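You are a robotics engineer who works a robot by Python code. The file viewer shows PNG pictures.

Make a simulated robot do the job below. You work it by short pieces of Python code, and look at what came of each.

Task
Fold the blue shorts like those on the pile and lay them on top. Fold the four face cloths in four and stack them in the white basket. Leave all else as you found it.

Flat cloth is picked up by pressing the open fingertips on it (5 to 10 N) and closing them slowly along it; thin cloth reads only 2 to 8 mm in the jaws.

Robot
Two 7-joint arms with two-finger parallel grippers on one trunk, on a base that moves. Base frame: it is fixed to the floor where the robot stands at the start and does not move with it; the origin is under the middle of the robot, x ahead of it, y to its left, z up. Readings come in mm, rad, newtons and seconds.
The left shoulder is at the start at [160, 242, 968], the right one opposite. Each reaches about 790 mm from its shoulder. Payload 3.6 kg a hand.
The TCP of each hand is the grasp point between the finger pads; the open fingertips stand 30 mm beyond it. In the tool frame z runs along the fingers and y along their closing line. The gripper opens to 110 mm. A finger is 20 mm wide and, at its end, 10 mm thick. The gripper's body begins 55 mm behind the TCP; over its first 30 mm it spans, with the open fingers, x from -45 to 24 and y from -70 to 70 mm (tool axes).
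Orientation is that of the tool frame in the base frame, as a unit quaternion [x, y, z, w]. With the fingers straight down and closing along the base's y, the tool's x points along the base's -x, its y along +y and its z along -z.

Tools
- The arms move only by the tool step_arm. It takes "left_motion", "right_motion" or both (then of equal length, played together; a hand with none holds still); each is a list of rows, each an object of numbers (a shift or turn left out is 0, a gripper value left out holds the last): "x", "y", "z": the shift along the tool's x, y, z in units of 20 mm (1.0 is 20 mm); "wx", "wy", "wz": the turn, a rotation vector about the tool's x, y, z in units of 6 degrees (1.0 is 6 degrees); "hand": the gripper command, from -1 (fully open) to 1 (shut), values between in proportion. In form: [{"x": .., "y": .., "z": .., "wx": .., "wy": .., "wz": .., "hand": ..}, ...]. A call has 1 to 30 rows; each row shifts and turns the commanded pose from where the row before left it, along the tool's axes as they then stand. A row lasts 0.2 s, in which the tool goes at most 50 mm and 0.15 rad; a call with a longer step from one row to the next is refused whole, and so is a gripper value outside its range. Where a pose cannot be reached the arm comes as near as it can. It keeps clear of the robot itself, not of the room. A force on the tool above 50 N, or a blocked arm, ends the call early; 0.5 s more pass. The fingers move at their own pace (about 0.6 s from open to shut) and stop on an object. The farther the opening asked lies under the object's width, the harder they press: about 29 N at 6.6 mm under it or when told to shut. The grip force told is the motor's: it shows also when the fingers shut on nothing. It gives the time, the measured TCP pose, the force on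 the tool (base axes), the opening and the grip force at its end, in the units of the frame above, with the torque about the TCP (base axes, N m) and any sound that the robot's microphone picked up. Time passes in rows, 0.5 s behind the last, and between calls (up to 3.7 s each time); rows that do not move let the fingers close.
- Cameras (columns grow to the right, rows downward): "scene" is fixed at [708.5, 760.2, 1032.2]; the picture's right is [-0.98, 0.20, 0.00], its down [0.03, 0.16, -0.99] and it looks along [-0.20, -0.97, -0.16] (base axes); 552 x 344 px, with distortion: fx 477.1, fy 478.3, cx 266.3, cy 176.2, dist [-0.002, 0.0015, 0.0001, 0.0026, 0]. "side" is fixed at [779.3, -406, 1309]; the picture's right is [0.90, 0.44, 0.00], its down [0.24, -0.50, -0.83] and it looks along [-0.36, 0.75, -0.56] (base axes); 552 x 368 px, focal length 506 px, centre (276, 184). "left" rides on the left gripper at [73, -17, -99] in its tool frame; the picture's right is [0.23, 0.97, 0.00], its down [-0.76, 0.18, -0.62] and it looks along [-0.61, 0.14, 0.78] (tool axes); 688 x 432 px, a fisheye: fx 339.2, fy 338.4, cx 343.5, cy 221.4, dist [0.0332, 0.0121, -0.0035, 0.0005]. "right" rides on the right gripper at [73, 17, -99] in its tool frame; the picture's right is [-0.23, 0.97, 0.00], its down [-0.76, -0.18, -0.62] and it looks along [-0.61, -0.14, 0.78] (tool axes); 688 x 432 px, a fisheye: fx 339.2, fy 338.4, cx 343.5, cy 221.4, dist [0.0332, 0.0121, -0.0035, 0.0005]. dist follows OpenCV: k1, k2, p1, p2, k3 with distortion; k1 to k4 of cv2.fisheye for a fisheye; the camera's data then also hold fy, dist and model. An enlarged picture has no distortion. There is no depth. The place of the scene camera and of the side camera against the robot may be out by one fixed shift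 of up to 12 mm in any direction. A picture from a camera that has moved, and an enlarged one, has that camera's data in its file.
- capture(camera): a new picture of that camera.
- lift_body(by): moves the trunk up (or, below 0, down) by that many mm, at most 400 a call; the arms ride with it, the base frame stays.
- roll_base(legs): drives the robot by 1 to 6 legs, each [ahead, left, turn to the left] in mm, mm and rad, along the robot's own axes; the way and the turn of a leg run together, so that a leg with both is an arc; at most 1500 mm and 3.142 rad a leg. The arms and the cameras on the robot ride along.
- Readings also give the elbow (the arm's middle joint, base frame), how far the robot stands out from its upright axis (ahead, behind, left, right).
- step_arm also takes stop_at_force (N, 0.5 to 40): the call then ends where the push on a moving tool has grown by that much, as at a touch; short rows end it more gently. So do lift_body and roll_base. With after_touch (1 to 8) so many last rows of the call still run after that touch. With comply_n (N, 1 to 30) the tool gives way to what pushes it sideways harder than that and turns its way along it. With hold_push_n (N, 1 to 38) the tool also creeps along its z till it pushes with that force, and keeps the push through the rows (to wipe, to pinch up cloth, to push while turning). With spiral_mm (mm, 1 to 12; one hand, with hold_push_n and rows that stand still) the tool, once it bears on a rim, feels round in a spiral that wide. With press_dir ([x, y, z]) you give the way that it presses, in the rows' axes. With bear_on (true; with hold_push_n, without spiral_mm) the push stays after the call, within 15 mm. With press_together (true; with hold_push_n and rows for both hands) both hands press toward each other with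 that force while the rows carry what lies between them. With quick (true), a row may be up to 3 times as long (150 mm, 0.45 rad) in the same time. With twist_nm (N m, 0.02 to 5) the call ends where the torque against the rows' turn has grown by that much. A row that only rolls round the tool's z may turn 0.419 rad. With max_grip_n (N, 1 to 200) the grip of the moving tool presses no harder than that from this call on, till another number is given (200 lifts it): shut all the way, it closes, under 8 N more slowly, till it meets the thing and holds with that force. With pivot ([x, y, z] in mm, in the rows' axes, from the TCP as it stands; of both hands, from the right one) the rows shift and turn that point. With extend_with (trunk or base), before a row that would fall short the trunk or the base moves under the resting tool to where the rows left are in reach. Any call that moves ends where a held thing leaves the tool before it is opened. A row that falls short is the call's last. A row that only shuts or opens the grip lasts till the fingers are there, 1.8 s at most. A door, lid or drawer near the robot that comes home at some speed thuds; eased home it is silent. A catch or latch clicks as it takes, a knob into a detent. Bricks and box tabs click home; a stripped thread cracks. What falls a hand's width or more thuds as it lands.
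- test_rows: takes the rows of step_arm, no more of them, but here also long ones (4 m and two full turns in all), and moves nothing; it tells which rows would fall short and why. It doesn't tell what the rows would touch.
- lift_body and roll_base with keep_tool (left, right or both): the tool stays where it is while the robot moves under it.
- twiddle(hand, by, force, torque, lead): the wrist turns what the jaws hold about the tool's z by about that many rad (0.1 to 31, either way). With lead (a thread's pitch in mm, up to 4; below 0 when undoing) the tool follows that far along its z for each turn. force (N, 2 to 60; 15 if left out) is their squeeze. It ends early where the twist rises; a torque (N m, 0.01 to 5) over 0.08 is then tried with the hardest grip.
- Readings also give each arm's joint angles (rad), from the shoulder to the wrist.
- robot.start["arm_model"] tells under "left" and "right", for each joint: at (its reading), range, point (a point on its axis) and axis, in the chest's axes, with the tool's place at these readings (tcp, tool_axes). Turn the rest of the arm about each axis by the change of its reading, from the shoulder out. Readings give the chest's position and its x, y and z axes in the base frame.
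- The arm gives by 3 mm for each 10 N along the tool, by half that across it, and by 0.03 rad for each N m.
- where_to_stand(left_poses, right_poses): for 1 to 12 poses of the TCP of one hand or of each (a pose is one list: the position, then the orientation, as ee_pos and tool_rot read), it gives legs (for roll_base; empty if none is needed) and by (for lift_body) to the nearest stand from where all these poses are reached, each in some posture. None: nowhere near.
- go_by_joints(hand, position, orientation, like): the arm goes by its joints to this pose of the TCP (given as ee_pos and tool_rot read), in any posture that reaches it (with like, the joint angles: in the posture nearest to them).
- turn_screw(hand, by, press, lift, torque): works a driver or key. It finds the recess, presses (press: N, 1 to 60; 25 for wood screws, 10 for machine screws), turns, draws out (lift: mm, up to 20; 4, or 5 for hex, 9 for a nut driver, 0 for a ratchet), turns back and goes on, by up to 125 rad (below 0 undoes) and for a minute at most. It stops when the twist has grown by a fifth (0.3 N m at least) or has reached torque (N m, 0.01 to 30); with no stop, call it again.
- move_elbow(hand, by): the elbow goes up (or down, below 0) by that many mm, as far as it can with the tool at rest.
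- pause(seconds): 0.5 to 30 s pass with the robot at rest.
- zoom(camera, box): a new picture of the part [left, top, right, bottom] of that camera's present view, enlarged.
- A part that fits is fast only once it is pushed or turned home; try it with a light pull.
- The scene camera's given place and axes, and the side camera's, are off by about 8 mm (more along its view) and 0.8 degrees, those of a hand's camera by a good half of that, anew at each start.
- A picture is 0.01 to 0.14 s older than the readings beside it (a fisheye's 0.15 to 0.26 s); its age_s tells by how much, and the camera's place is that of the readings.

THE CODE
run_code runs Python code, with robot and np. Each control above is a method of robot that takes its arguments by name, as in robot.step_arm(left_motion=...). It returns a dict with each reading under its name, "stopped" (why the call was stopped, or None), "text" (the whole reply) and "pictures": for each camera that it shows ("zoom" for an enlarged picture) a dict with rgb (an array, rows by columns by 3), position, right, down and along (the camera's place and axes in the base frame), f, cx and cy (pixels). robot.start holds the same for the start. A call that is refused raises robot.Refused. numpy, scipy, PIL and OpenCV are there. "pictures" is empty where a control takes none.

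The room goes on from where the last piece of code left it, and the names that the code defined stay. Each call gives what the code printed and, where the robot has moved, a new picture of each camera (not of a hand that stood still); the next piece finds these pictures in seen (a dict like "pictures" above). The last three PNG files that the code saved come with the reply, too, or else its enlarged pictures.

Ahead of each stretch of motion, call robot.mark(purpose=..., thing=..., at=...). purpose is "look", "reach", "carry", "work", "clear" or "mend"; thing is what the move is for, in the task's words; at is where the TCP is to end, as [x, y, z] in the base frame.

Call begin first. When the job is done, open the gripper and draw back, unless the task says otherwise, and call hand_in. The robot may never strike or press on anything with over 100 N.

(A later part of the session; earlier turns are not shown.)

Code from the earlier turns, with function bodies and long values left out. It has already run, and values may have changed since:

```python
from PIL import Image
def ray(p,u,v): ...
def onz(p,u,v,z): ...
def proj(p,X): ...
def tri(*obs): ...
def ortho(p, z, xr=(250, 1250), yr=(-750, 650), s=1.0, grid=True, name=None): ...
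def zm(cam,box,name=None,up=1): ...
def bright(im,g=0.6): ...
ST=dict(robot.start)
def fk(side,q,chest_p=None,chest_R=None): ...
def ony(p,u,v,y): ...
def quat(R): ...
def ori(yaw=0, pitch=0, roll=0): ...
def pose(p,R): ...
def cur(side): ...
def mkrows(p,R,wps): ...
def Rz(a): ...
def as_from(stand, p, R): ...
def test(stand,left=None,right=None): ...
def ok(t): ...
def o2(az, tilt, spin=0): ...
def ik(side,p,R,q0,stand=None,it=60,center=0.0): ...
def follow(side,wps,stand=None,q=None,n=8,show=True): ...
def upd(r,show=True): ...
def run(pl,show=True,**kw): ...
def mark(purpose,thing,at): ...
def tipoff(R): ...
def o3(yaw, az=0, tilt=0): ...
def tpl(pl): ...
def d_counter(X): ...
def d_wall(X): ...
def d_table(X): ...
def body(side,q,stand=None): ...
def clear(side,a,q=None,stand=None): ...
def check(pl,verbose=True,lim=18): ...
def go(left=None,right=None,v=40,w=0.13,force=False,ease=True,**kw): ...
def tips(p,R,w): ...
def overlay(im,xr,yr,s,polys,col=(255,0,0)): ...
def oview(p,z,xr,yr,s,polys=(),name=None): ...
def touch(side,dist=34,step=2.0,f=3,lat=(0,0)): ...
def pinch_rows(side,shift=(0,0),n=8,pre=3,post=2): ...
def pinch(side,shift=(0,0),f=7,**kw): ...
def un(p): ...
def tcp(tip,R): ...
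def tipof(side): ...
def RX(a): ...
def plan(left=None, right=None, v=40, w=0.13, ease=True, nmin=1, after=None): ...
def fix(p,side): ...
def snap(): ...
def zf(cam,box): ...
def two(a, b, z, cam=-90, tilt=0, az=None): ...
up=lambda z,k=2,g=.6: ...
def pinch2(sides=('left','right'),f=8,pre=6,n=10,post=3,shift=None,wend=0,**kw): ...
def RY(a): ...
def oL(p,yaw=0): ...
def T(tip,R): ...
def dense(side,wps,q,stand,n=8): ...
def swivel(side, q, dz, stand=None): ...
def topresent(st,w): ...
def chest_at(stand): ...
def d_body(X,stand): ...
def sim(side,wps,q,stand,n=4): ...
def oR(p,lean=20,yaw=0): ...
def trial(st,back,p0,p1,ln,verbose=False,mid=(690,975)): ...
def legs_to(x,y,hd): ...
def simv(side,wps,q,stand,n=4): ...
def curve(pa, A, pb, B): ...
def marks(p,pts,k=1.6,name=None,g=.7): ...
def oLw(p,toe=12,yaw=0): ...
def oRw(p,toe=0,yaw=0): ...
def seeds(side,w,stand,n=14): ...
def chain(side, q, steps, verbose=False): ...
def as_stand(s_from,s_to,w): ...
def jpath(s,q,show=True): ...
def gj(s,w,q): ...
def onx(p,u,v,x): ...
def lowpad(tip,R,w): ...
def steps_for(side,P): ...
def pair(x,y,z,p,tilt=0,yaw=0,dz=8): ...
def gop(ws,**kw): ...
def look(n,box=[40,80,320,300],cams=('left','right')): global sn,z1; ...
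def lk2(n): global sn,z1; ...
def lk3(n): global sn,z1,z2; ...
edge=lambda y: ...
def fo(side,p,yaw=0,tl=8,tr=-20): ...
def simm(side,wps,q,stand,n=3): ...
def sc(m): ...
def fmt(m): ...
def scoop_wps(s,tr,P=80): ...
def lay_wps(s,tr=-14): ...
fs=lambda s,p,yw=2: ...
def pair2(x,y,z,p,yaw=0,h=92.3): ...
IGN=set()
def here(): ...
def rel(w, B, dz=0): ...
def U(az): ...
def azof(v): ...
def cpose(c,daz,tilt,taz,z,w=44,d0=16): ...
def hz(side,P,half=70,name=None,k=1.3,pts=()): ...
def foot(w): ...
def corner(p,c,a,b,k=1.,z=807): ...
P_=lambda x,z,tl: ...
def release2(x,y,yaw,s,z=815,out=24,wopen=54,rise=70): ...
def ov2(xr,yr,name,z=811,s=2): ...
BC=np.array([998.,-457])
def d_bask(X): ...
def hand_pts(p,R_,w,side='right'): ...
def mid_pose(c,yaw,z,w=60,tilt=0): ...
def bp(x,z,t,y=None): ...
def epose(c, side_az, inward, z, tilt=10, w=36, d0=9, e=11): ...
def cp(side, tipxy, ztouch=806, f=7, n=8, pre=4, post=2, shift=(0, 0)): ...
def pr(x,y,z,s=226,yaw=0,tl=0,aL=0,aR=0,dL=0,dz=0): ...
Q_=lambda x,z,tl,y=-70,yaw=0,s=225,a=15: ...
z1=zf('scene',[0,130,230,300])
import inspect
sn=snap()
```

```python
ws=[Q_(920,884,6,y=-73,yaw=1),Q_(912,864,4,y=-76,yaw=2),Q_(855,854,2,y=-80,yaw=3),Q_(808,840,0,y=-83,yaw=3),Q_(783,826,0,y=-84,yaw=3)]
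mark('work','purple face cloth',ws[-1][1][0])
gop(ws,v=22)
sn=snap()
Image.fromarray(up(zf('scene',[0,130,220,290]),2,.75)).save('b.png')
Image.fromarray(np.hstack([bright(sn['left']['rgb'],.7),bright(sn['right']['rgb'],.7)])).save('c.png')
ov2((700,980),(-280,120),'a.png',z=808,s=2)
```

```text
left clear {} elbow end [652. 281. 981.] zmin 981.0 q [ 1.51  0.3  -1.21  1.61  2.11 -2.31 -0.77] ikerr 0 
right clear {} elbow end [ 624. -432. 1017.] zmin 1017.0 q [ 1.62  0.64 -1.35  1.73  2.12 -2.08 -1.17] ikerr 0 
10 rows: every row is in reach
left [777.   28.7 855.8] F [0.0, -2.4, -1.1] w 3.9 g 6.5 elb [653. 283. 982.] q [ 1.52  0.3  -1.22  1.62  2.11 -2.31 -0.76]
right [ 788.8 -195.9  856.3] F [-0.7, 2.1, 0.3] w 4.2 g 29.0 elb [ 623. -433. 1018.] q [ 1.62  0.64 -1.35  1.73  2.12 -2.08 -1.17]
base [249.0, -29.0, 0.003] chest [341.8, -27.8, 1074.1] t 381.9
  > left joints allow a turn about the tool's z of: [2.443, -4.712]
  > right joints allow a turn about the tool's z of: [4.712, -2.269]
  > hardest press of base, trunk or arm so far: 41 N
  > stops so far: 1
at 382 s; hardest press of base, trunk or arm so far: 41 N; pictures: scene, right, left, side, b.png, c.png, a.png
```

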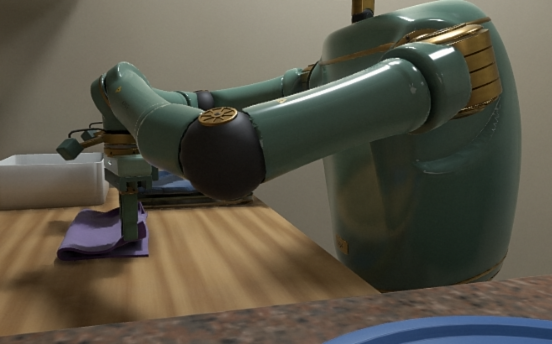

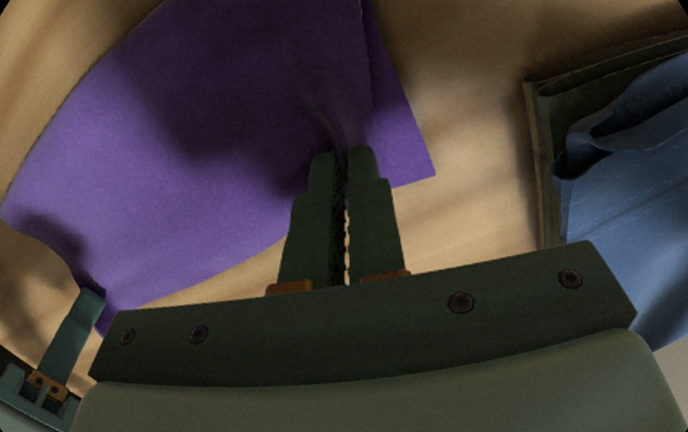

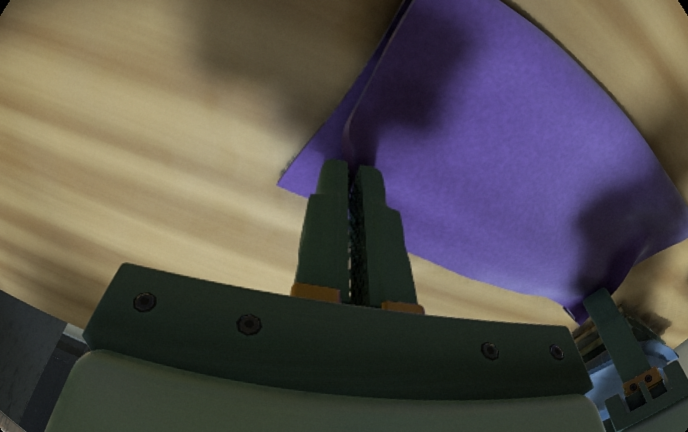

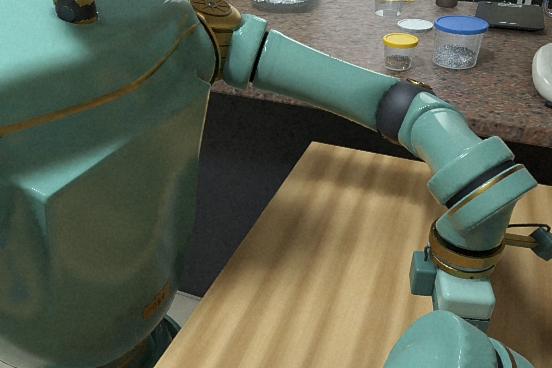

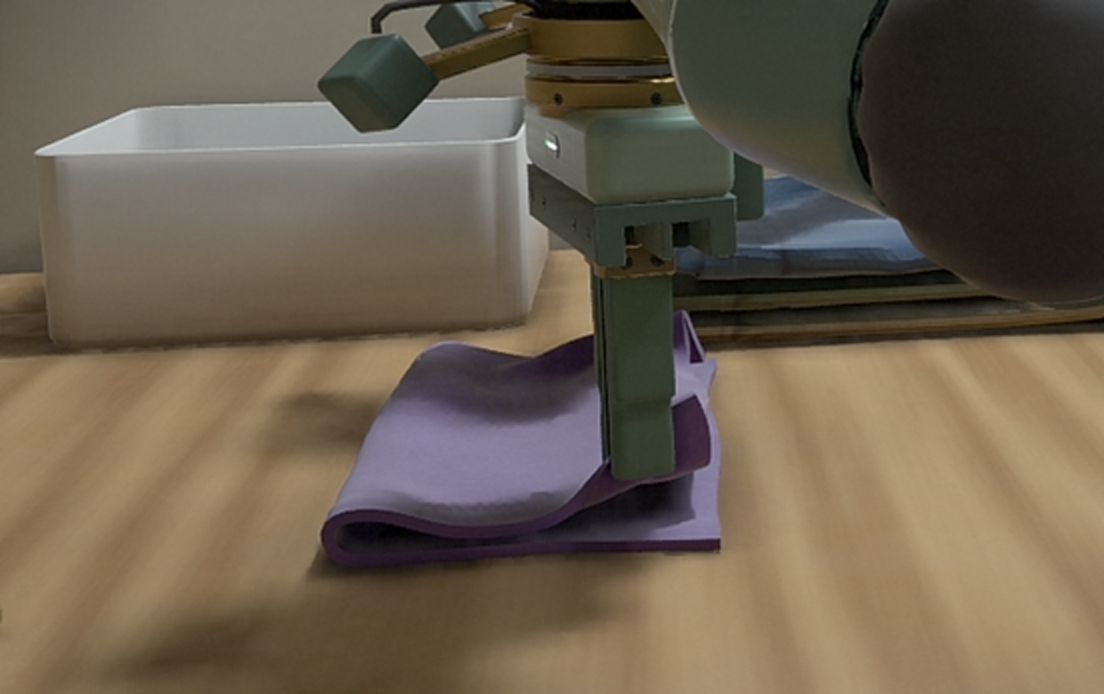

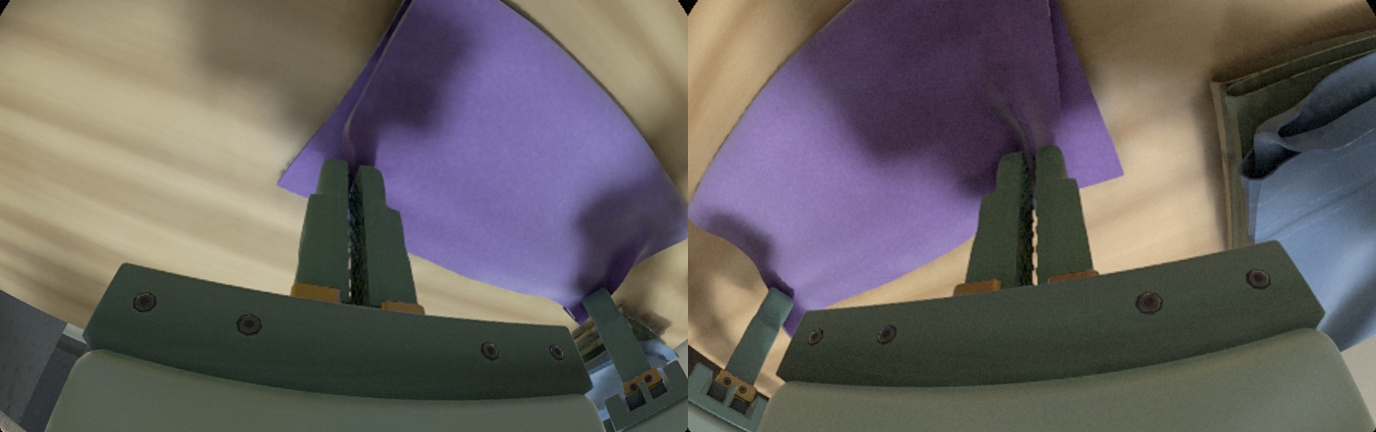

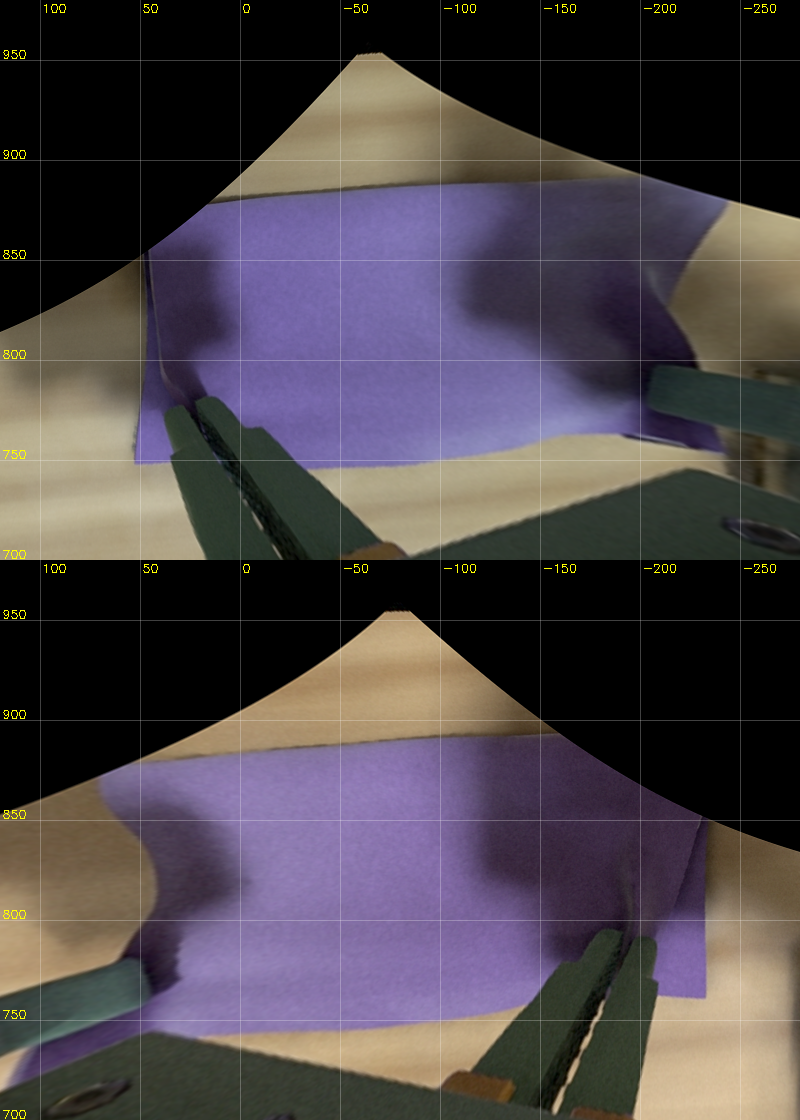

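```python
def release3(x,y,yaw,s=225,z=815,out=26,wopen=50,rise=40,a=15):
    b=pr(x,y,z,s=s,yaw=yaw,tl=0,aL=a,aR=a);W={}
    for i,(sd,az) in enumerate((('left',95+yaw),('right',-95+yaw))):
        p,R_=b[i];o=U(az)
        W[sd]=[(p+[0,0,4],R_),(p,R_)]+[(p+o*out*k,R_,6+(wopen-6)*k) for k in(.15,.35,.6,.8,1)]+[(p+o*(out+4),R_),(p+o*(out+6)+[0,0,10],R_),(p+o*(out+4)+[0,0,rise*.7],R_)]
    return W
W=release3(783,-84,3)
mR=mid_pose((822,-84),3,868,w=60)
hL=T([880,150,935],o2(10,22))
pl0={s:W[s] for s in W}
pl=plan(left=[(W['left'][-1][0]+[10,10,45],W['left'][-1][1]),hL+(40,)],right=[(W['right'][-1][0]+[6,20,35],W['right'][-1][1]),mR],after=pl0,v=35)
print(check(pl))
print([np.round(x[0]) for x in pl['right']])
```

```text
left clear {} elbow end [ 640.  339. 1005.] zmin 972.0 q [ 1.56  0.48 -0.94  1.64  1.88 -2.43 -1.18] ikerr 0 
right clear {} elbow end [ 668. -324. 1040.] zmin 1010.0 q [ 1.73  0.27 -1.33  1.4   2.19 -2.18 -1.33] ikerr 0 
17 rows: every row is in reach
True
[array([ 789., -196.,  849.]), array([ 789., -196.,  845.]), array([ 789., -200.,  845.]), array([ 789., -205.,  845.]), array([ 788., -212.,  845.]), array([ 788., -217.,  845.]), array([ 788., -222.,  845.]), array([ 788., -226.,  845.]), array([ 788., -228.,  855.]), array([ 788., -226.,  873.]), array([ 789., -222.,  886.]), array([ 793., -208.,  908.]), array([ 799., -185.,  908.]), array([ 806., -157.,  907.]), array([ 813., -128.,  904.]), array([819., -99., 900.]), array([822., -84., 898.])]
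at 382 s; hardest press of base, trunk or arm so far: 41 N; pictures: scene, side
```

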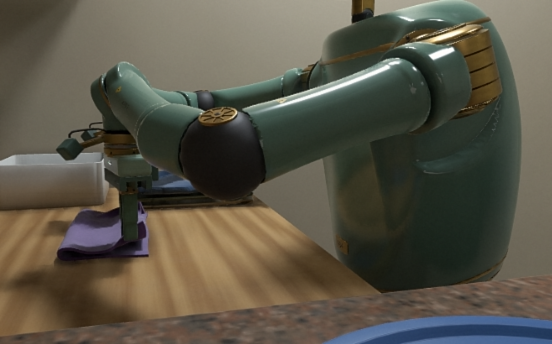

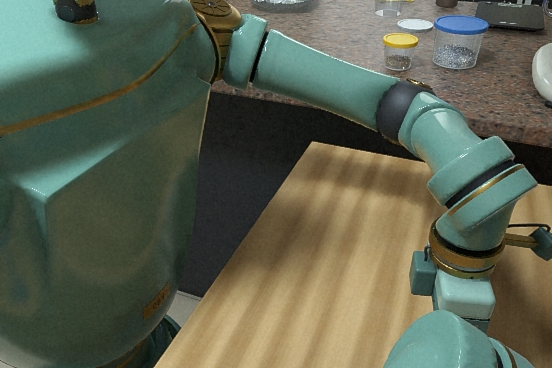

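```python
for uv in [(524,82),(533,150),(538,245),(548,100),(557,180)]:
    print(uv,onz(sn['right'],*uv,805).round(),onz(sn['right'],*uv,830).round(),onz(sn['right'],*uv,850).round())
```

```text
(524, 82) [ 791. -289.  805.] [ 803. -279.  830.] [ 812. -270.  850.]
(533, 150) [ 753. -288.  805.] [ 770. -278.  830.] [ 785. -269.  850.]
(538, 245) [ 678. -285.  805.] [ 708. -275.  830.] [ 733. -268.  850.]
(548, 100) [ 778. -300.  805.] [ 792. -288.  830.] [ 802. -278.  850.]
(557, 180) [ 727. -301.  805.] [ 749. -288.  830.] [ 767. -279.  850.]
at 382 s; hardest press of base, trunk or arm so far: 41 N; pictures: none, as the robot has not moved
```

```python
mark('clear','purple face cloth',W['right'][-1][0])
run({s:pl[s][:10] for s in pl},show=False)
mark('reach','purple face cloth',mR[0])
run({s:pl[s][10:] for s in pl})
sn=snap()
Image.fromarray(up(zf('scene',[0,130,220,290]),2,.75)).save('b.png')
oview(sn['right'],811,(700,980),(-280,120),2,name='a.png')
Image.fromarray(up(sn['left'],1.6,.7)).save('c.png')
```

```text
left [870.6 148.2 958.7] F [-0.5, 0.2, -1.0] w 40.3 g 0.0 elb [ 641.  337. 1003.] q [ 1.55  0.48 -0.93  1.64  1.89 -2.45 -1.16]
right [823.4 -84.7 896.9] F [-0.5, 0.3, 0.7] w 59.6 g 0.1 elb [ 669. -325. 1043.] q [ 1.74  0.27 -1.35  1.4   2.19 -2.17 -1.33]
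base [249.0, -29.0, 0.003] chest [342.5, -27.8, 1073.4] t 387.0
  > left joints allow a turn about the tool's z of: [1.92, -4.363]
  > right joints allow a turn about the tool's z of: [5.061, -2.094]
  > hardest press of base, trunk or arm so far: 41 N
  > stops so far: 1
at 387 s; hardest press of base, trunk or arm so far: 41 N; pictures: scene, right, left, side, b.png, a.png, c.png
```

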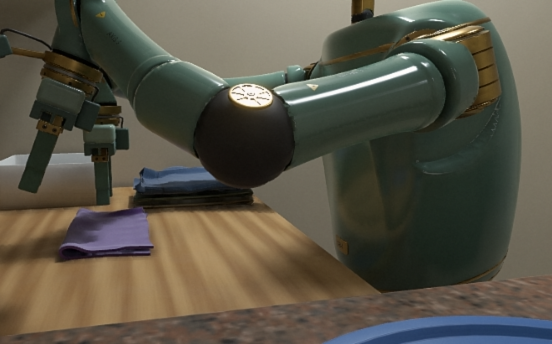

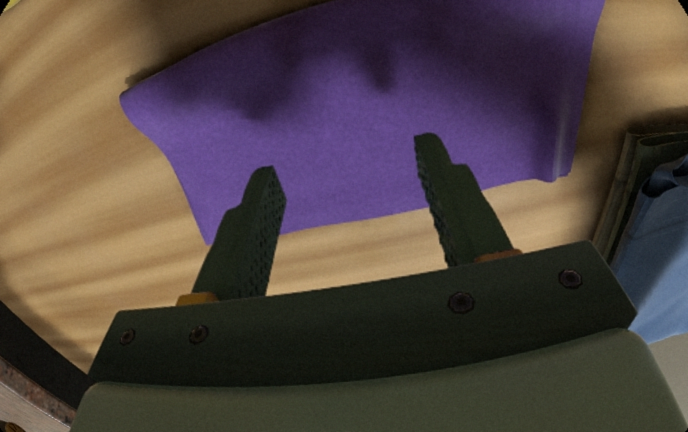

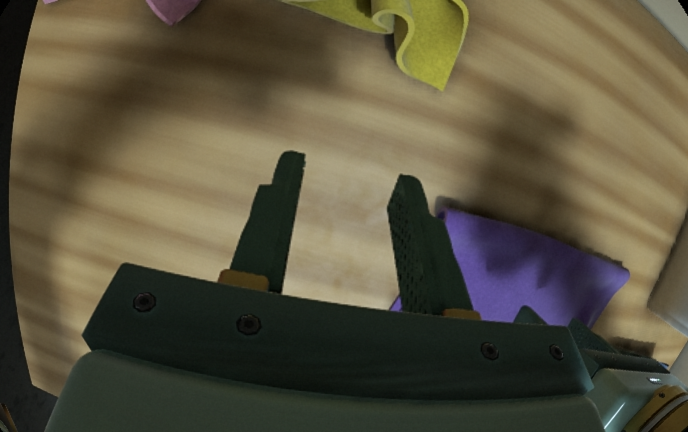

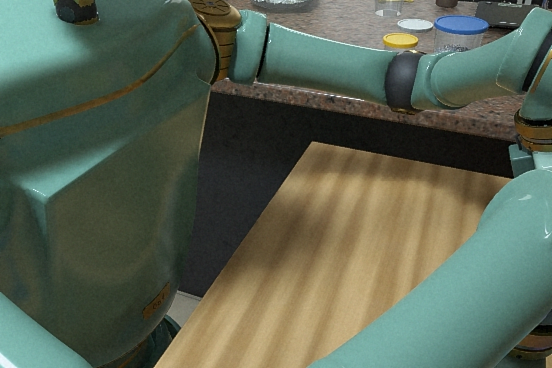

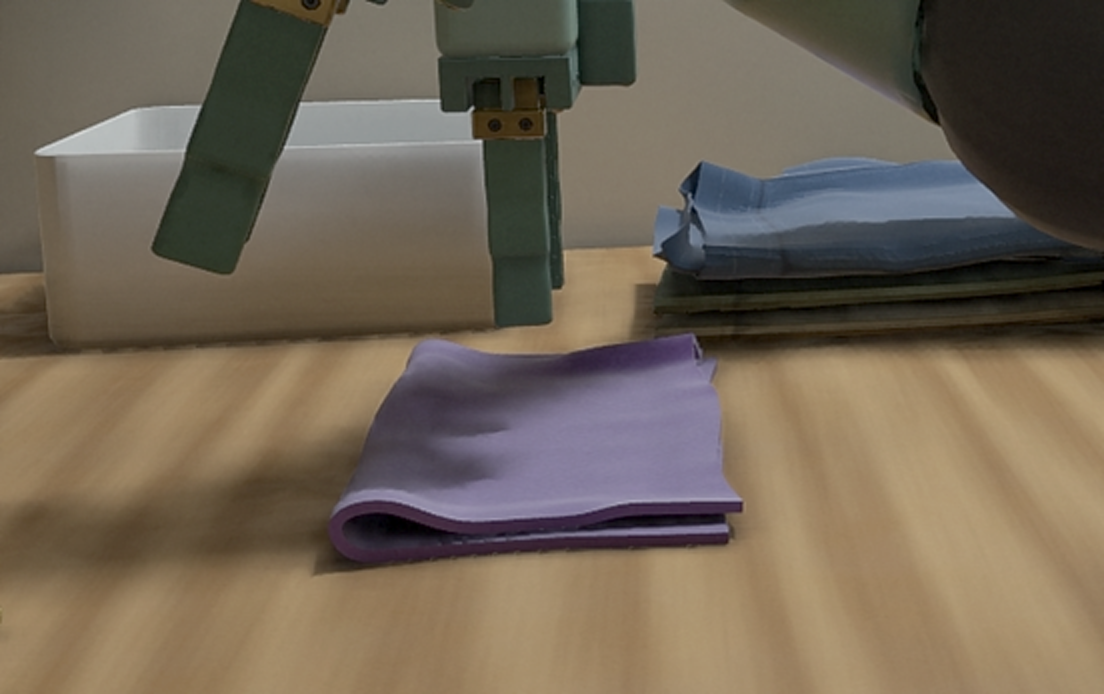

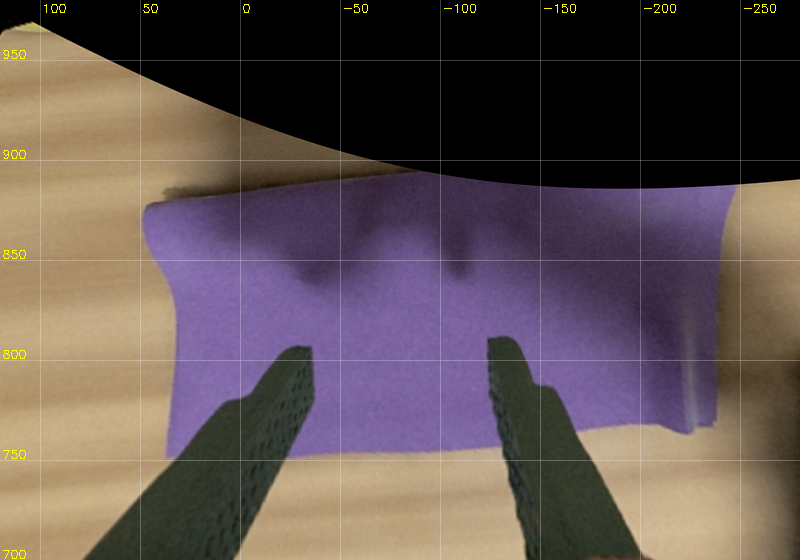

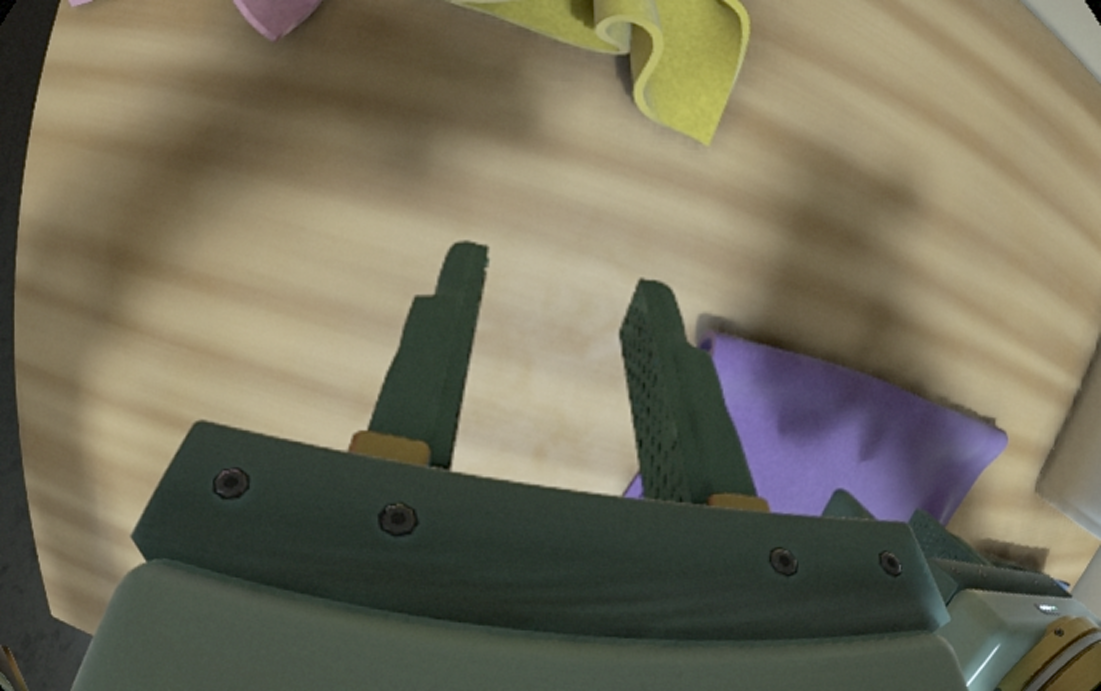

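```python
def bpL(x,z,t,y=None):
    y=BC[1]+(x-BC[0])*0.063 if y is None else y
    return T([x,y,z],oLw(t,0,3.6))
up0=T([825,-96,975],o2(0,0))
A=[up0,T([880,-200,1045],o2(40,15)),T([990,-410,1060],oLw(34,0,3.6)),bpL(1040,1020,40),bpL(1052,965,43),bpL(1020,945,42),bpL(985,925,39),bpL(962,900,34),bpL(950,878,25)]
print(check(plan(right=A)))
B=[up0,T([880,-200,1045],o2(-40,15)),T([990,-410,1060],oRw(34,0,3.6)),bp(1040,1020,40),bp(1052,965,43),bp(1020,945,42),bp(985,925,39),bp(962,900,34),bp(950,878,25)]
print(check(plan(right=B)))
print(np.round(oLw(0,0,0),2),np.round(oRw(0,0,0),2),np.round(o2(90,0),2),np.round(o2(-90,0),2),sep='\n')
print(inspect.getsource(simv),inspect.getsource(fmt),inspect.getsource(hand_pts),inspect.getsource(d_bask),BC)
```

```text
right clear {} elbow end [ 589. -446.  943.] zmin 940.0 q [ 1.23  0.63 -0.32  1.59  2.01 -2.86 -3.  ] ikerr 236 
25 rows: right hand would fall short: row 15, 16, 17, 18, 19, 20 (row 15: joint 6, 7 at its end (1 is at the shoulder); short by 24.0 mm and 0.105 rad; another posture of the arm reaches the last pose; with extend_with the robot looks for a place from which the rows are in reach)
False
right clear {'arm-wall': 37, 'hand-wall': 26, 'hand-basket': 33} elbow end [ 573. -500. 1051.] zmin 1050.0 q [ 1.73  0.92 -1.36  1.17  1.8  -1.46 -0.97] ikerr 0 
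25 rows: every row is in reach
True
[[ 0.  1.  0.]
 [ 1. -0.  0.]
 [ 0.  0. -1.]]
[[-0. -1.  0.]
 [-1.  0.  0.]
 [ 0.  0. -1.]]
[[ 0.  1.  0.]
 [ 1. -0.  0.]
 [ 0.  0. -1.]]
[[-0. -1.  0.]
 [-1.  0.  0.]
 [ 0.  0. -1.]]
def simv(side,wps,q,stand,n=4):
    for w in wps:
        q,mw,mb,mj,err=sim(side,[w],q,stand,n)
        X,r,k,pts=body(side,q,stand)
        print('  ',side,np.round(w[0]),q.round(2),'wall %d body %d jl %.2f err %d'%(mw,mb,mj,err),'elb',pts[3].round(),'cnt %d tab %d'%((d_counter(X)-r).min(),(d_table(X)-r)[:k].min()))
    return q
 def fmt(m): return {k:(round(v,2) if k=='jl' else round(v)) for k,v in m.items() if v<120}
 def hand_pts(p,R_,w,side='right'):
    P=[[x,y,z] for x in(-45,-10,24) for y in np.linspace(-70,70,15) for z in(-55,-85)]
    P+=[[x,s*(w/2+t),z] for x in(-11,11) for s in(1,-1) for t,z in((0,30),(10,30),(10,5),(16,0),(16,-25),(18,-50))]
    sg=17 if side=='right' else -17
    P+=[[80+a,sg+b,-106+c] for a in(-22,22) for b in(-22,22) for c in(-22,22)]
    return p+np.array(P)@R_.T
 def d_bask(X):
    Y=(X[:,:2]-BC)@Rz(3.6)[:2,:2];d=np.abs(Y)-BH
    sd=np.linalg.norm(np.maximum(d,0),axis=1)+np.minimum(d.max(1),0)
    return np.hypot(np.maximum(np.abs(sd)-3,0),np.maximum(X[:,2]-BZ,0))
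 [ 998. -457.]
at 387 s; hardest press of base, trunk or arm so far: 41 N; pictures: scene, side
```

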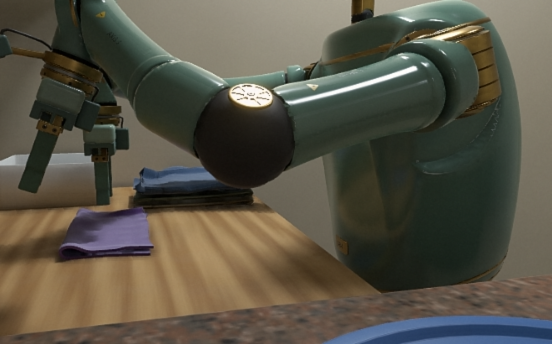

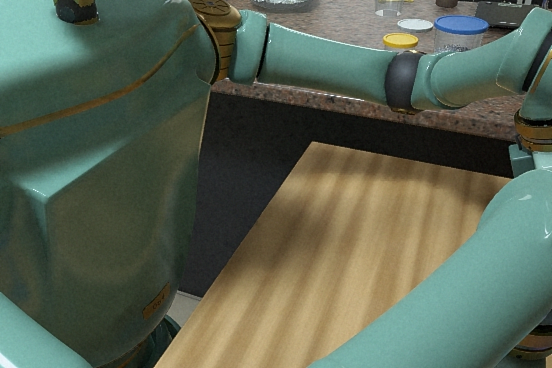

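```python
c=(825,-104)
m=mid_pose(c,-176,826,w=60)
ws=[(mid_pose((824,-91),-57,856)[0],o2(-57,0)),(mid_pose((825,-98),-117,842)[0],o2(-117,0)),m[:2]]
pl=plan(right=ws,w=0.3)
pl2=plan(right=ws+[T([825,-104,975],o2(-176,0)),T([880,-200,1045],RY(-14)@o2(-135,0)),T([990,-410,1060],oRw(34,0,3.6)),bp(1040,1020,40)])
print(check(pl2), len(pl['right']))
```

```text
right clear {'hand-wall': 26} elbow end [ 626. -435. 1101.] zmin 1044.0 q [ 1.92  0.65 -1.18  0.7   1.71 -1.42 -1.21] ikerr 0 
44 rows: every row is in reach
True 12
at 387 s; hardest press of base, trunk or arm so far: 41 N; pictures: scene, side
```

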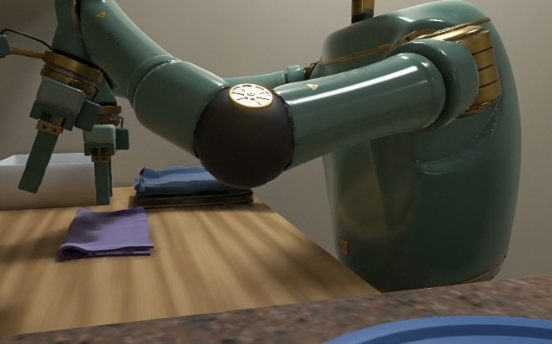

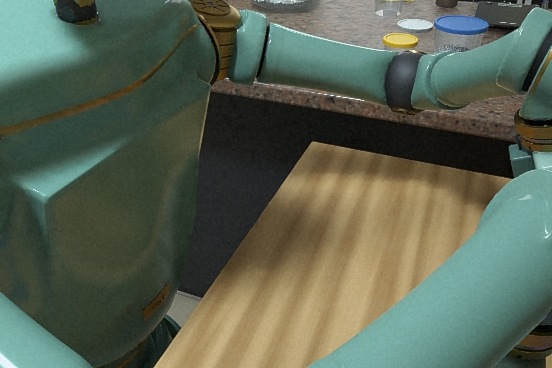

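```python
mark('reach','purple face cloth',m[0])
run(pl,quick=True)
sn=snap()
oview(sn['right'],812,(700,980),(-280,120),2,name='a.png',polys=[np.array(f) for f in tips(*cur('right'),60)])
```

```text
left [870.5 148.  958.8] F [-0.8, -0.1, -1.3] w 40.3 g 0.0 elb [ 641.  337. 1003.] q [ 1.55  0.48 -0.93  1.64  1.89 -2.45 -1.16]
right [ 824.1 -104.1  856.3] F [0.5, -0.2, -0.1] w 59.6 g 0.0 elb [ 664. -337. 1113.] q [ 2.02  0.31 -1.91  1.43  2.25 -1.56  1.46]
base [249.0, -29.0, 0.003] chest [342.4, -27.9, 1073.5] t 390.0
  > right joints allow a turn about the tool's z of: [1.92, -5.061]
  > hardest press of base, trunk or arm so far: 41 N
  > stops so far: 1
at 390 s; hardest press of base, trunk or arm so far: 41 N; pictures: scene, right, side, a.png
```

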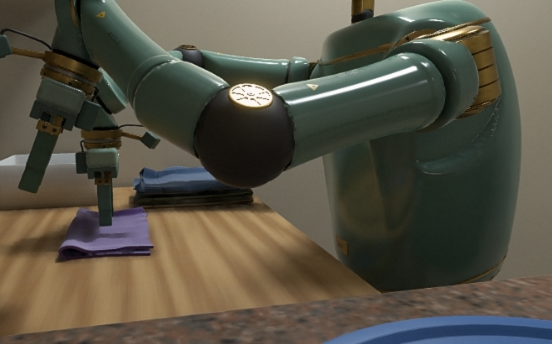

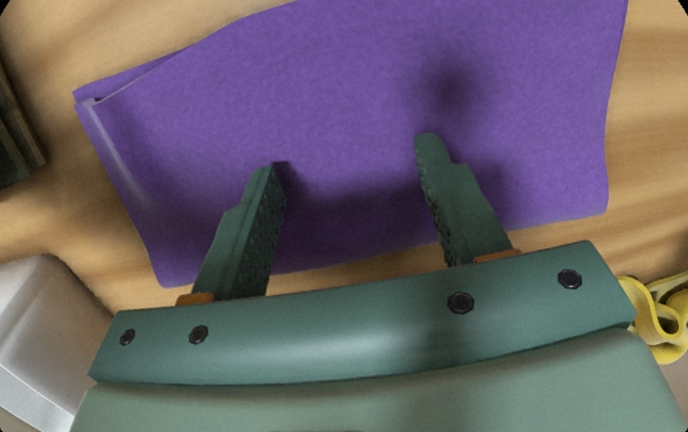

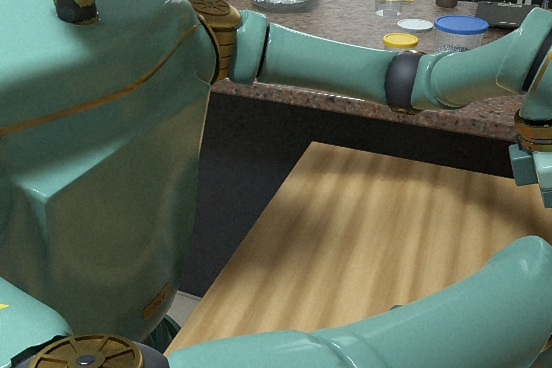

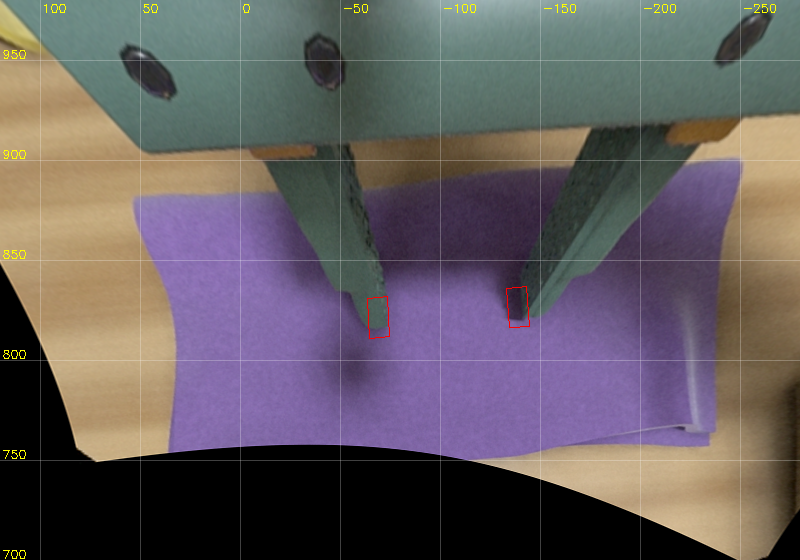

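```python
mark('reach','purple face cloth',[822,-104,838])
cp('right',(822,-104),ztouch=811,f=8)
print(ST['right_width'])
if 7<ST['right_width']<14:
    ws=[T([822,-104,880],o2(-176,0)),T([826,-106,975],o2(-172,0))]
    mark('work','purple face cloth',ws[-1][0]);go(right=ws,v=28)
Image.fromarray(up(zf('scene',[0,100,240,290]),2,.75)).save('b.png')
```

```text
left [870.1 148.1 959.3] F [-0.8, 0.3, -1.2] w 40.3 g 0.1 elb [ 641.  337. 1003.] q [ 1.55  0.48 -0.93  1.64  1.89 -2.45 -1.16]
right [ 822.5 -103.9  839.2] F [0.1, -1.1, 8.0] w 8.7 g 25.8 elb [ 665. -338. 1103.] q [ 1.99  0.31 -1.92  1.44  2.2  -1.53  1.46]
base [249.0, -29.0, 0.003] chest [341.5, -27.7, 1073.4] t 393.7
  > right joints allow a turn about the tool's z of: [1.92, -5.061]
  > hardest press of base, trunk or arm so far: 41 N
  > stops so far: 1
tip at [ 822.6 -103.7  809.2]
8.7
right clear {} elbow end [ 644. -331. 1188.] zmin 1111.0 q [ 2.27  0.29 -1.84  1.33  2.59 -1.86  1.43] ikerr 0 
7 rows: every row is in reach
left [870.6 148.2 959.2] F [-0.6, 0.0, -1.0] w 40.3 g 0.1 elb [ 641.  337. 1003.] q [ 1.55  0.48 -0.93  1.64  1.89 -2.45 -1.16]
right [ 826.8 -105.9  998.1] F [0.4, 0.0, -0.5] w 8.4 g 24.9 elb [ 645. -331. 1186.] q [ 2.26  0.29 -1.84  1.33  2.59 -1.87  1.44]
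base [249.0, -29.0, 0.003] chest [342.1, -27.8, 1073.3] t 395.5
  > right joints allow a turn about the tool's z of: [1.92, -5.061]
  > hardest press of base, trunk or arm so far: 41 N
  > stops so far: 1
at 396 s; hardest press of base, trunk or arm so far: 41 N; pictures: scene, right, side, b.png
```

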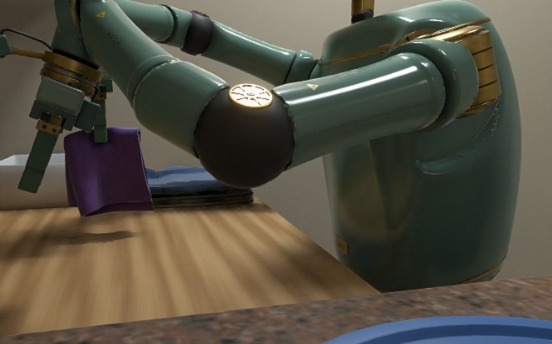

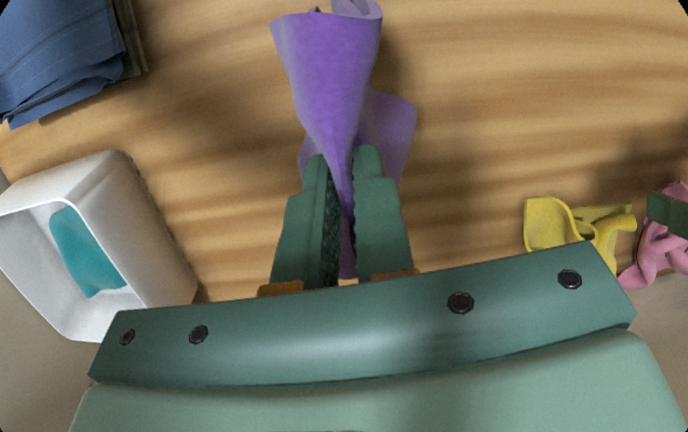

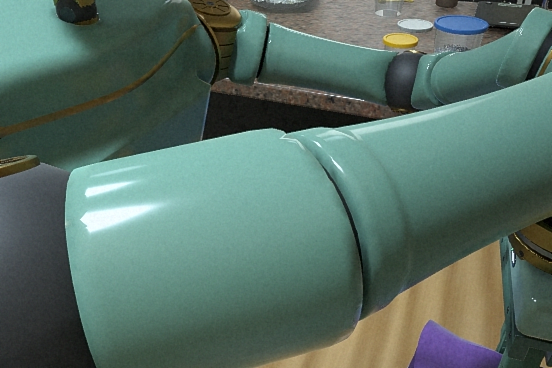

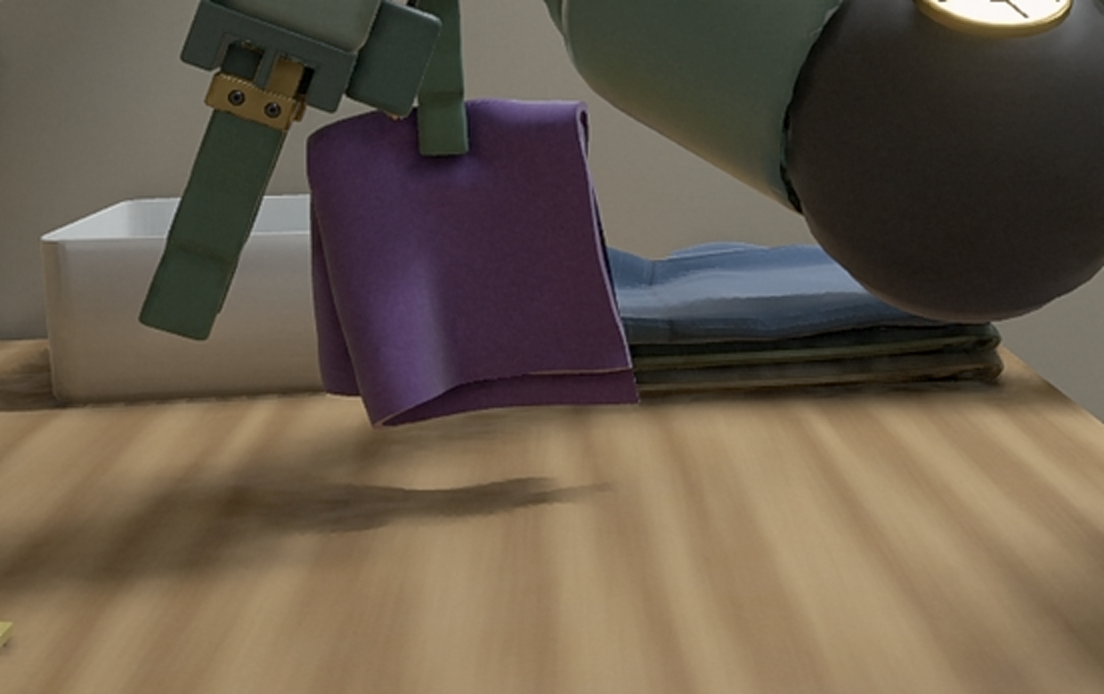

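```python
ws=[T([870,-180,1040],RY(-12)@o2(-142,0)),T([985,-400,1052],RY(-32)@o2(-92,0)),bp(1030,1025,39),bp(1046,985,43)]
mark('carry','purple face cloth',ws[-1][0]);go(right=ws,v=38)
sn=snap()
Image.fromarray(up(zf('scene',[0,60,200,240]),2,.75)).save('b.png')
Image.fromarray(up(sn['right'],1.6,.7)).save('c.png')
```

```text
right clear {'hand-wall': 26} elbow end [ 618. -449. 1075.] zmin 1075.0 q [ 1.82  0.7  -1.17  0.8   1.64 -1.28 -1.21] ikerr 0 
16 rows: every row is in reach
left [870.8 148.1 959.1] F [-0.7, 0.2, -1.3] w 40.3 g 0.1 elb [ 641.  337. 1003.] q [ 1.55  0.48 -0.93  1.64  1.89 -2.45 -1.16]
right [1028.4 -450.8 1003.5] F [-0.6, 0.2, -0.1] w 8.4 g 24.1 elb [ 617. -451. 1076.] q [ 1.83  0.71 -1.18  0.82  1.64 -1.27 -1.21]
base [249.0, -29.0, 0.003] chest [342.4, -28.0, 1073.2] t 400.1
  > right joints allow a turn about the tool's z of: [4.189, -1.745]
  > hardest press of base, trunk or arm so far: 41 N
  > stops so far: 1
at 401 s; hardest press of base, trunk or arm so far: 41 N; pictures: scene, right, side, b.png, c.png
```

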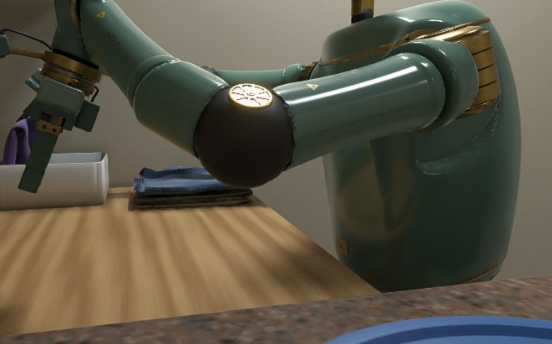

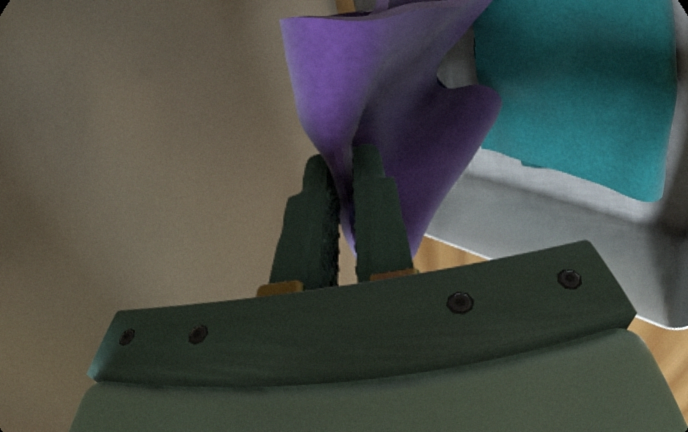

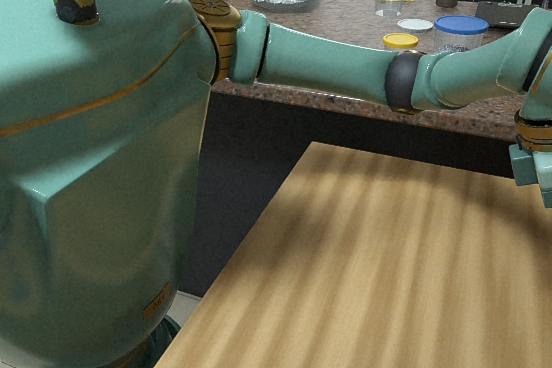

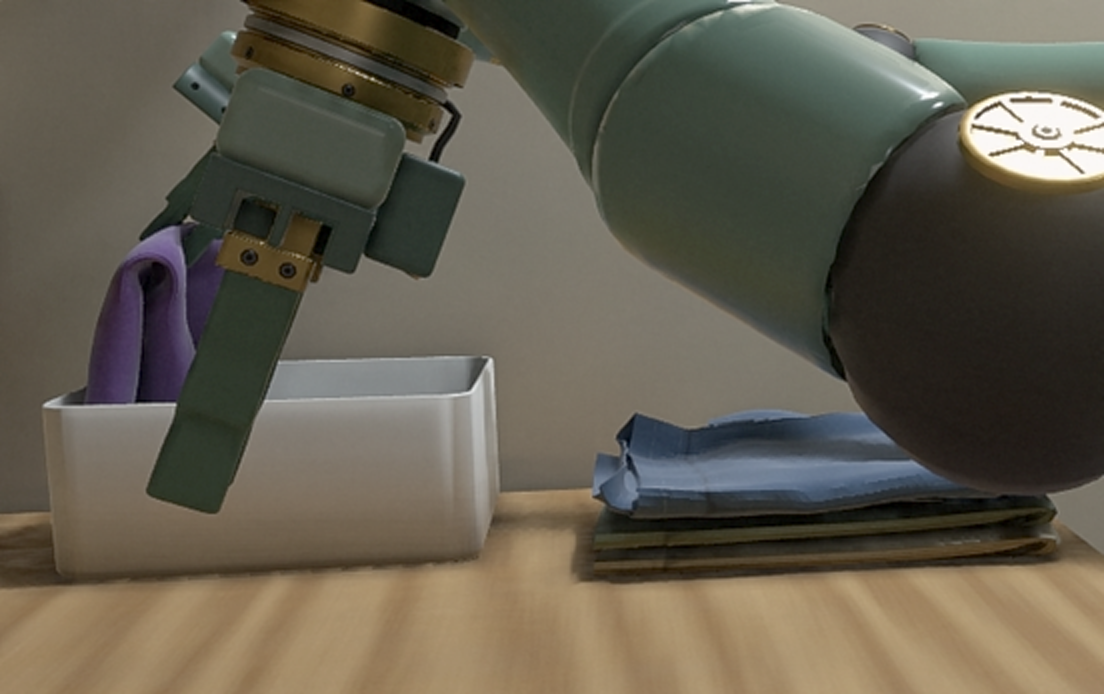

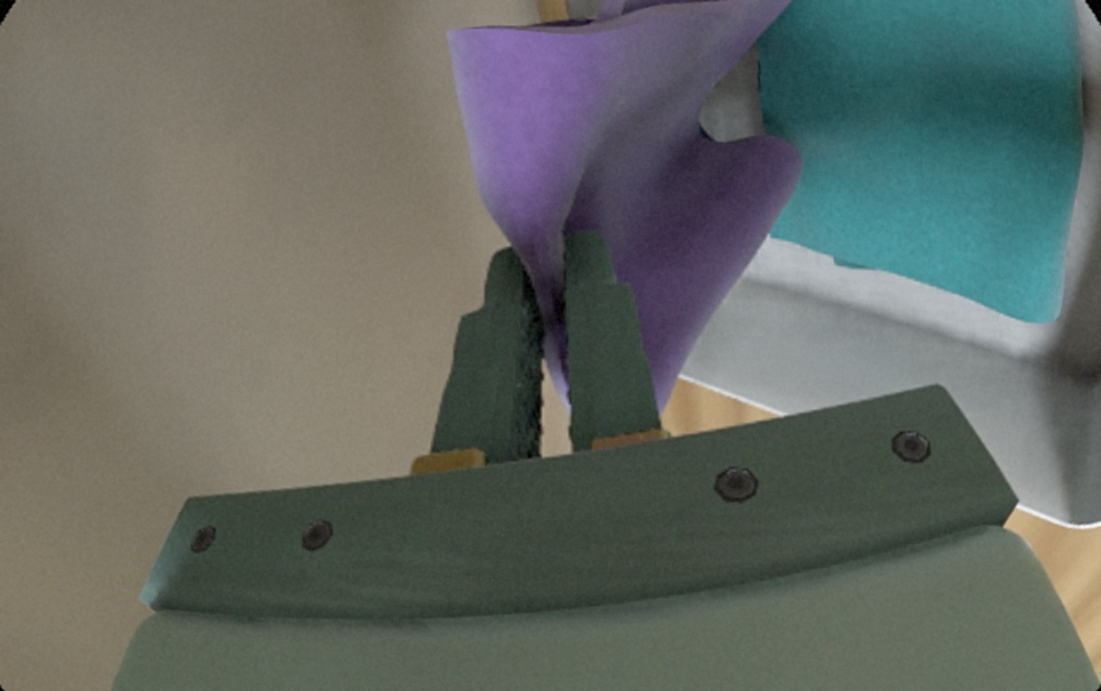

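```python
p=sn['right']
for nm,uv,zs in [('purple tube end',(499,100),(855,870,885)),('purple notch',(438,75),(855,870)),('purple near corner',(492,2),(860,880)),('teal far',(476,50),(822,830)),('teal far +y corner',(482,149),(815,825)),('teal near +y',(655,200),(825,835)),('teal near',(675,30),(830,))]:
    print(nm,[onz(p,*uv,z).round() for z in zs])
z=zf('scene',[0,60,200,240])
for uv in [(88,400),(140,400),(178,400),(150,262)]: print(ony(z,uv[0]/2,uv[1]/2,-395).round())
```

```text
purple tube end [array([1029., -442.,  855.]), array([1024., -448.,  870.]), array([1018., -454.,  885.])]
purple notch [array([1075., -452.,  855.]), array([1067., -458.,  870.])]
purple near corner [array([1032., -506.,  860.]), array([1025., -509.,  880.])]
teal far [array([1060., -465.,  822.]), array([1056., -467.,  830.])]
teal far +y corner [array([1056., -375.,  815.]), array([1052., -382.,  825.])]
teal near +y [array([ 907., -387.,  825.]), array([ 909., -393.,  835.])]
teal near [array([ 928., -503.,  830.])]
[1078. -395.  887.]
[1050. -395.  886.]
[1030. -395.  885.]
[1039. -395.  966.]
at 401 s; hardest press of base, trunk or arm so far: 41 N; pictures: 1156_zoom.png
```

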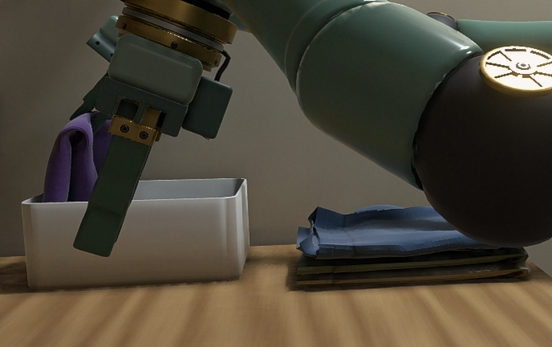

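```python
ws=[bp(1058,968,45),bp(1054,953,45),bp(1022,943,43),bp(990,928,40),bp(968,910,35),bp(955,892,29),bp(948,877,22)]
mark('carry','purple face cloth',ws[-1][0]);go(right=ws,v=18,w=0.1)
sn=snap()
Image.fromarray(up(sn['right'],1.6,.7)).save('c.png')
oview(sn['right'],838,(860,1140),(-600,-320),3,name='a.png')
```

```text
right clear {'arm-wall': 40, 'hand-wall': 26, 'hand-basket': 36} elbow end [ 581. -492. 1048.] zmin 1046.0 q [ 1.71  0.88 -1.3   1.11  1.82 -1.56 -0.96] ikerr 0 
11 rows: every row is in reach
left [870.6 148.1 959.3] F [-0.8, 0.3, -1.4] w 40.3 g 0.0 elb [ 641.  337. 1003.] q [ 1.55  0.48 -0.93  1.64  1.89 -2.45 -1.16]
right [ 938.2 -456.1  902.3] F [0.1, 0.1, 0.3] w 8.4 g 24.8 elb [ 579. -494. 1050.] q [ 1.72  0.89 -1.31  1.12  1.82 -1.55 -0.96]
base [249.0, -29.0, 0.003] chest [342.0, -27.9, 1073.5] t 403.6
  > right joints allow a turn about the tool's z of: [4.014, -1.92]
  > hardest press of base, trunk or arm so far: 41 N
  > stops so far: 1
at 404 s; hardest press of base, trunk or arm so far: 41 N; pictures: scene, right, side, c.png, a.png
```

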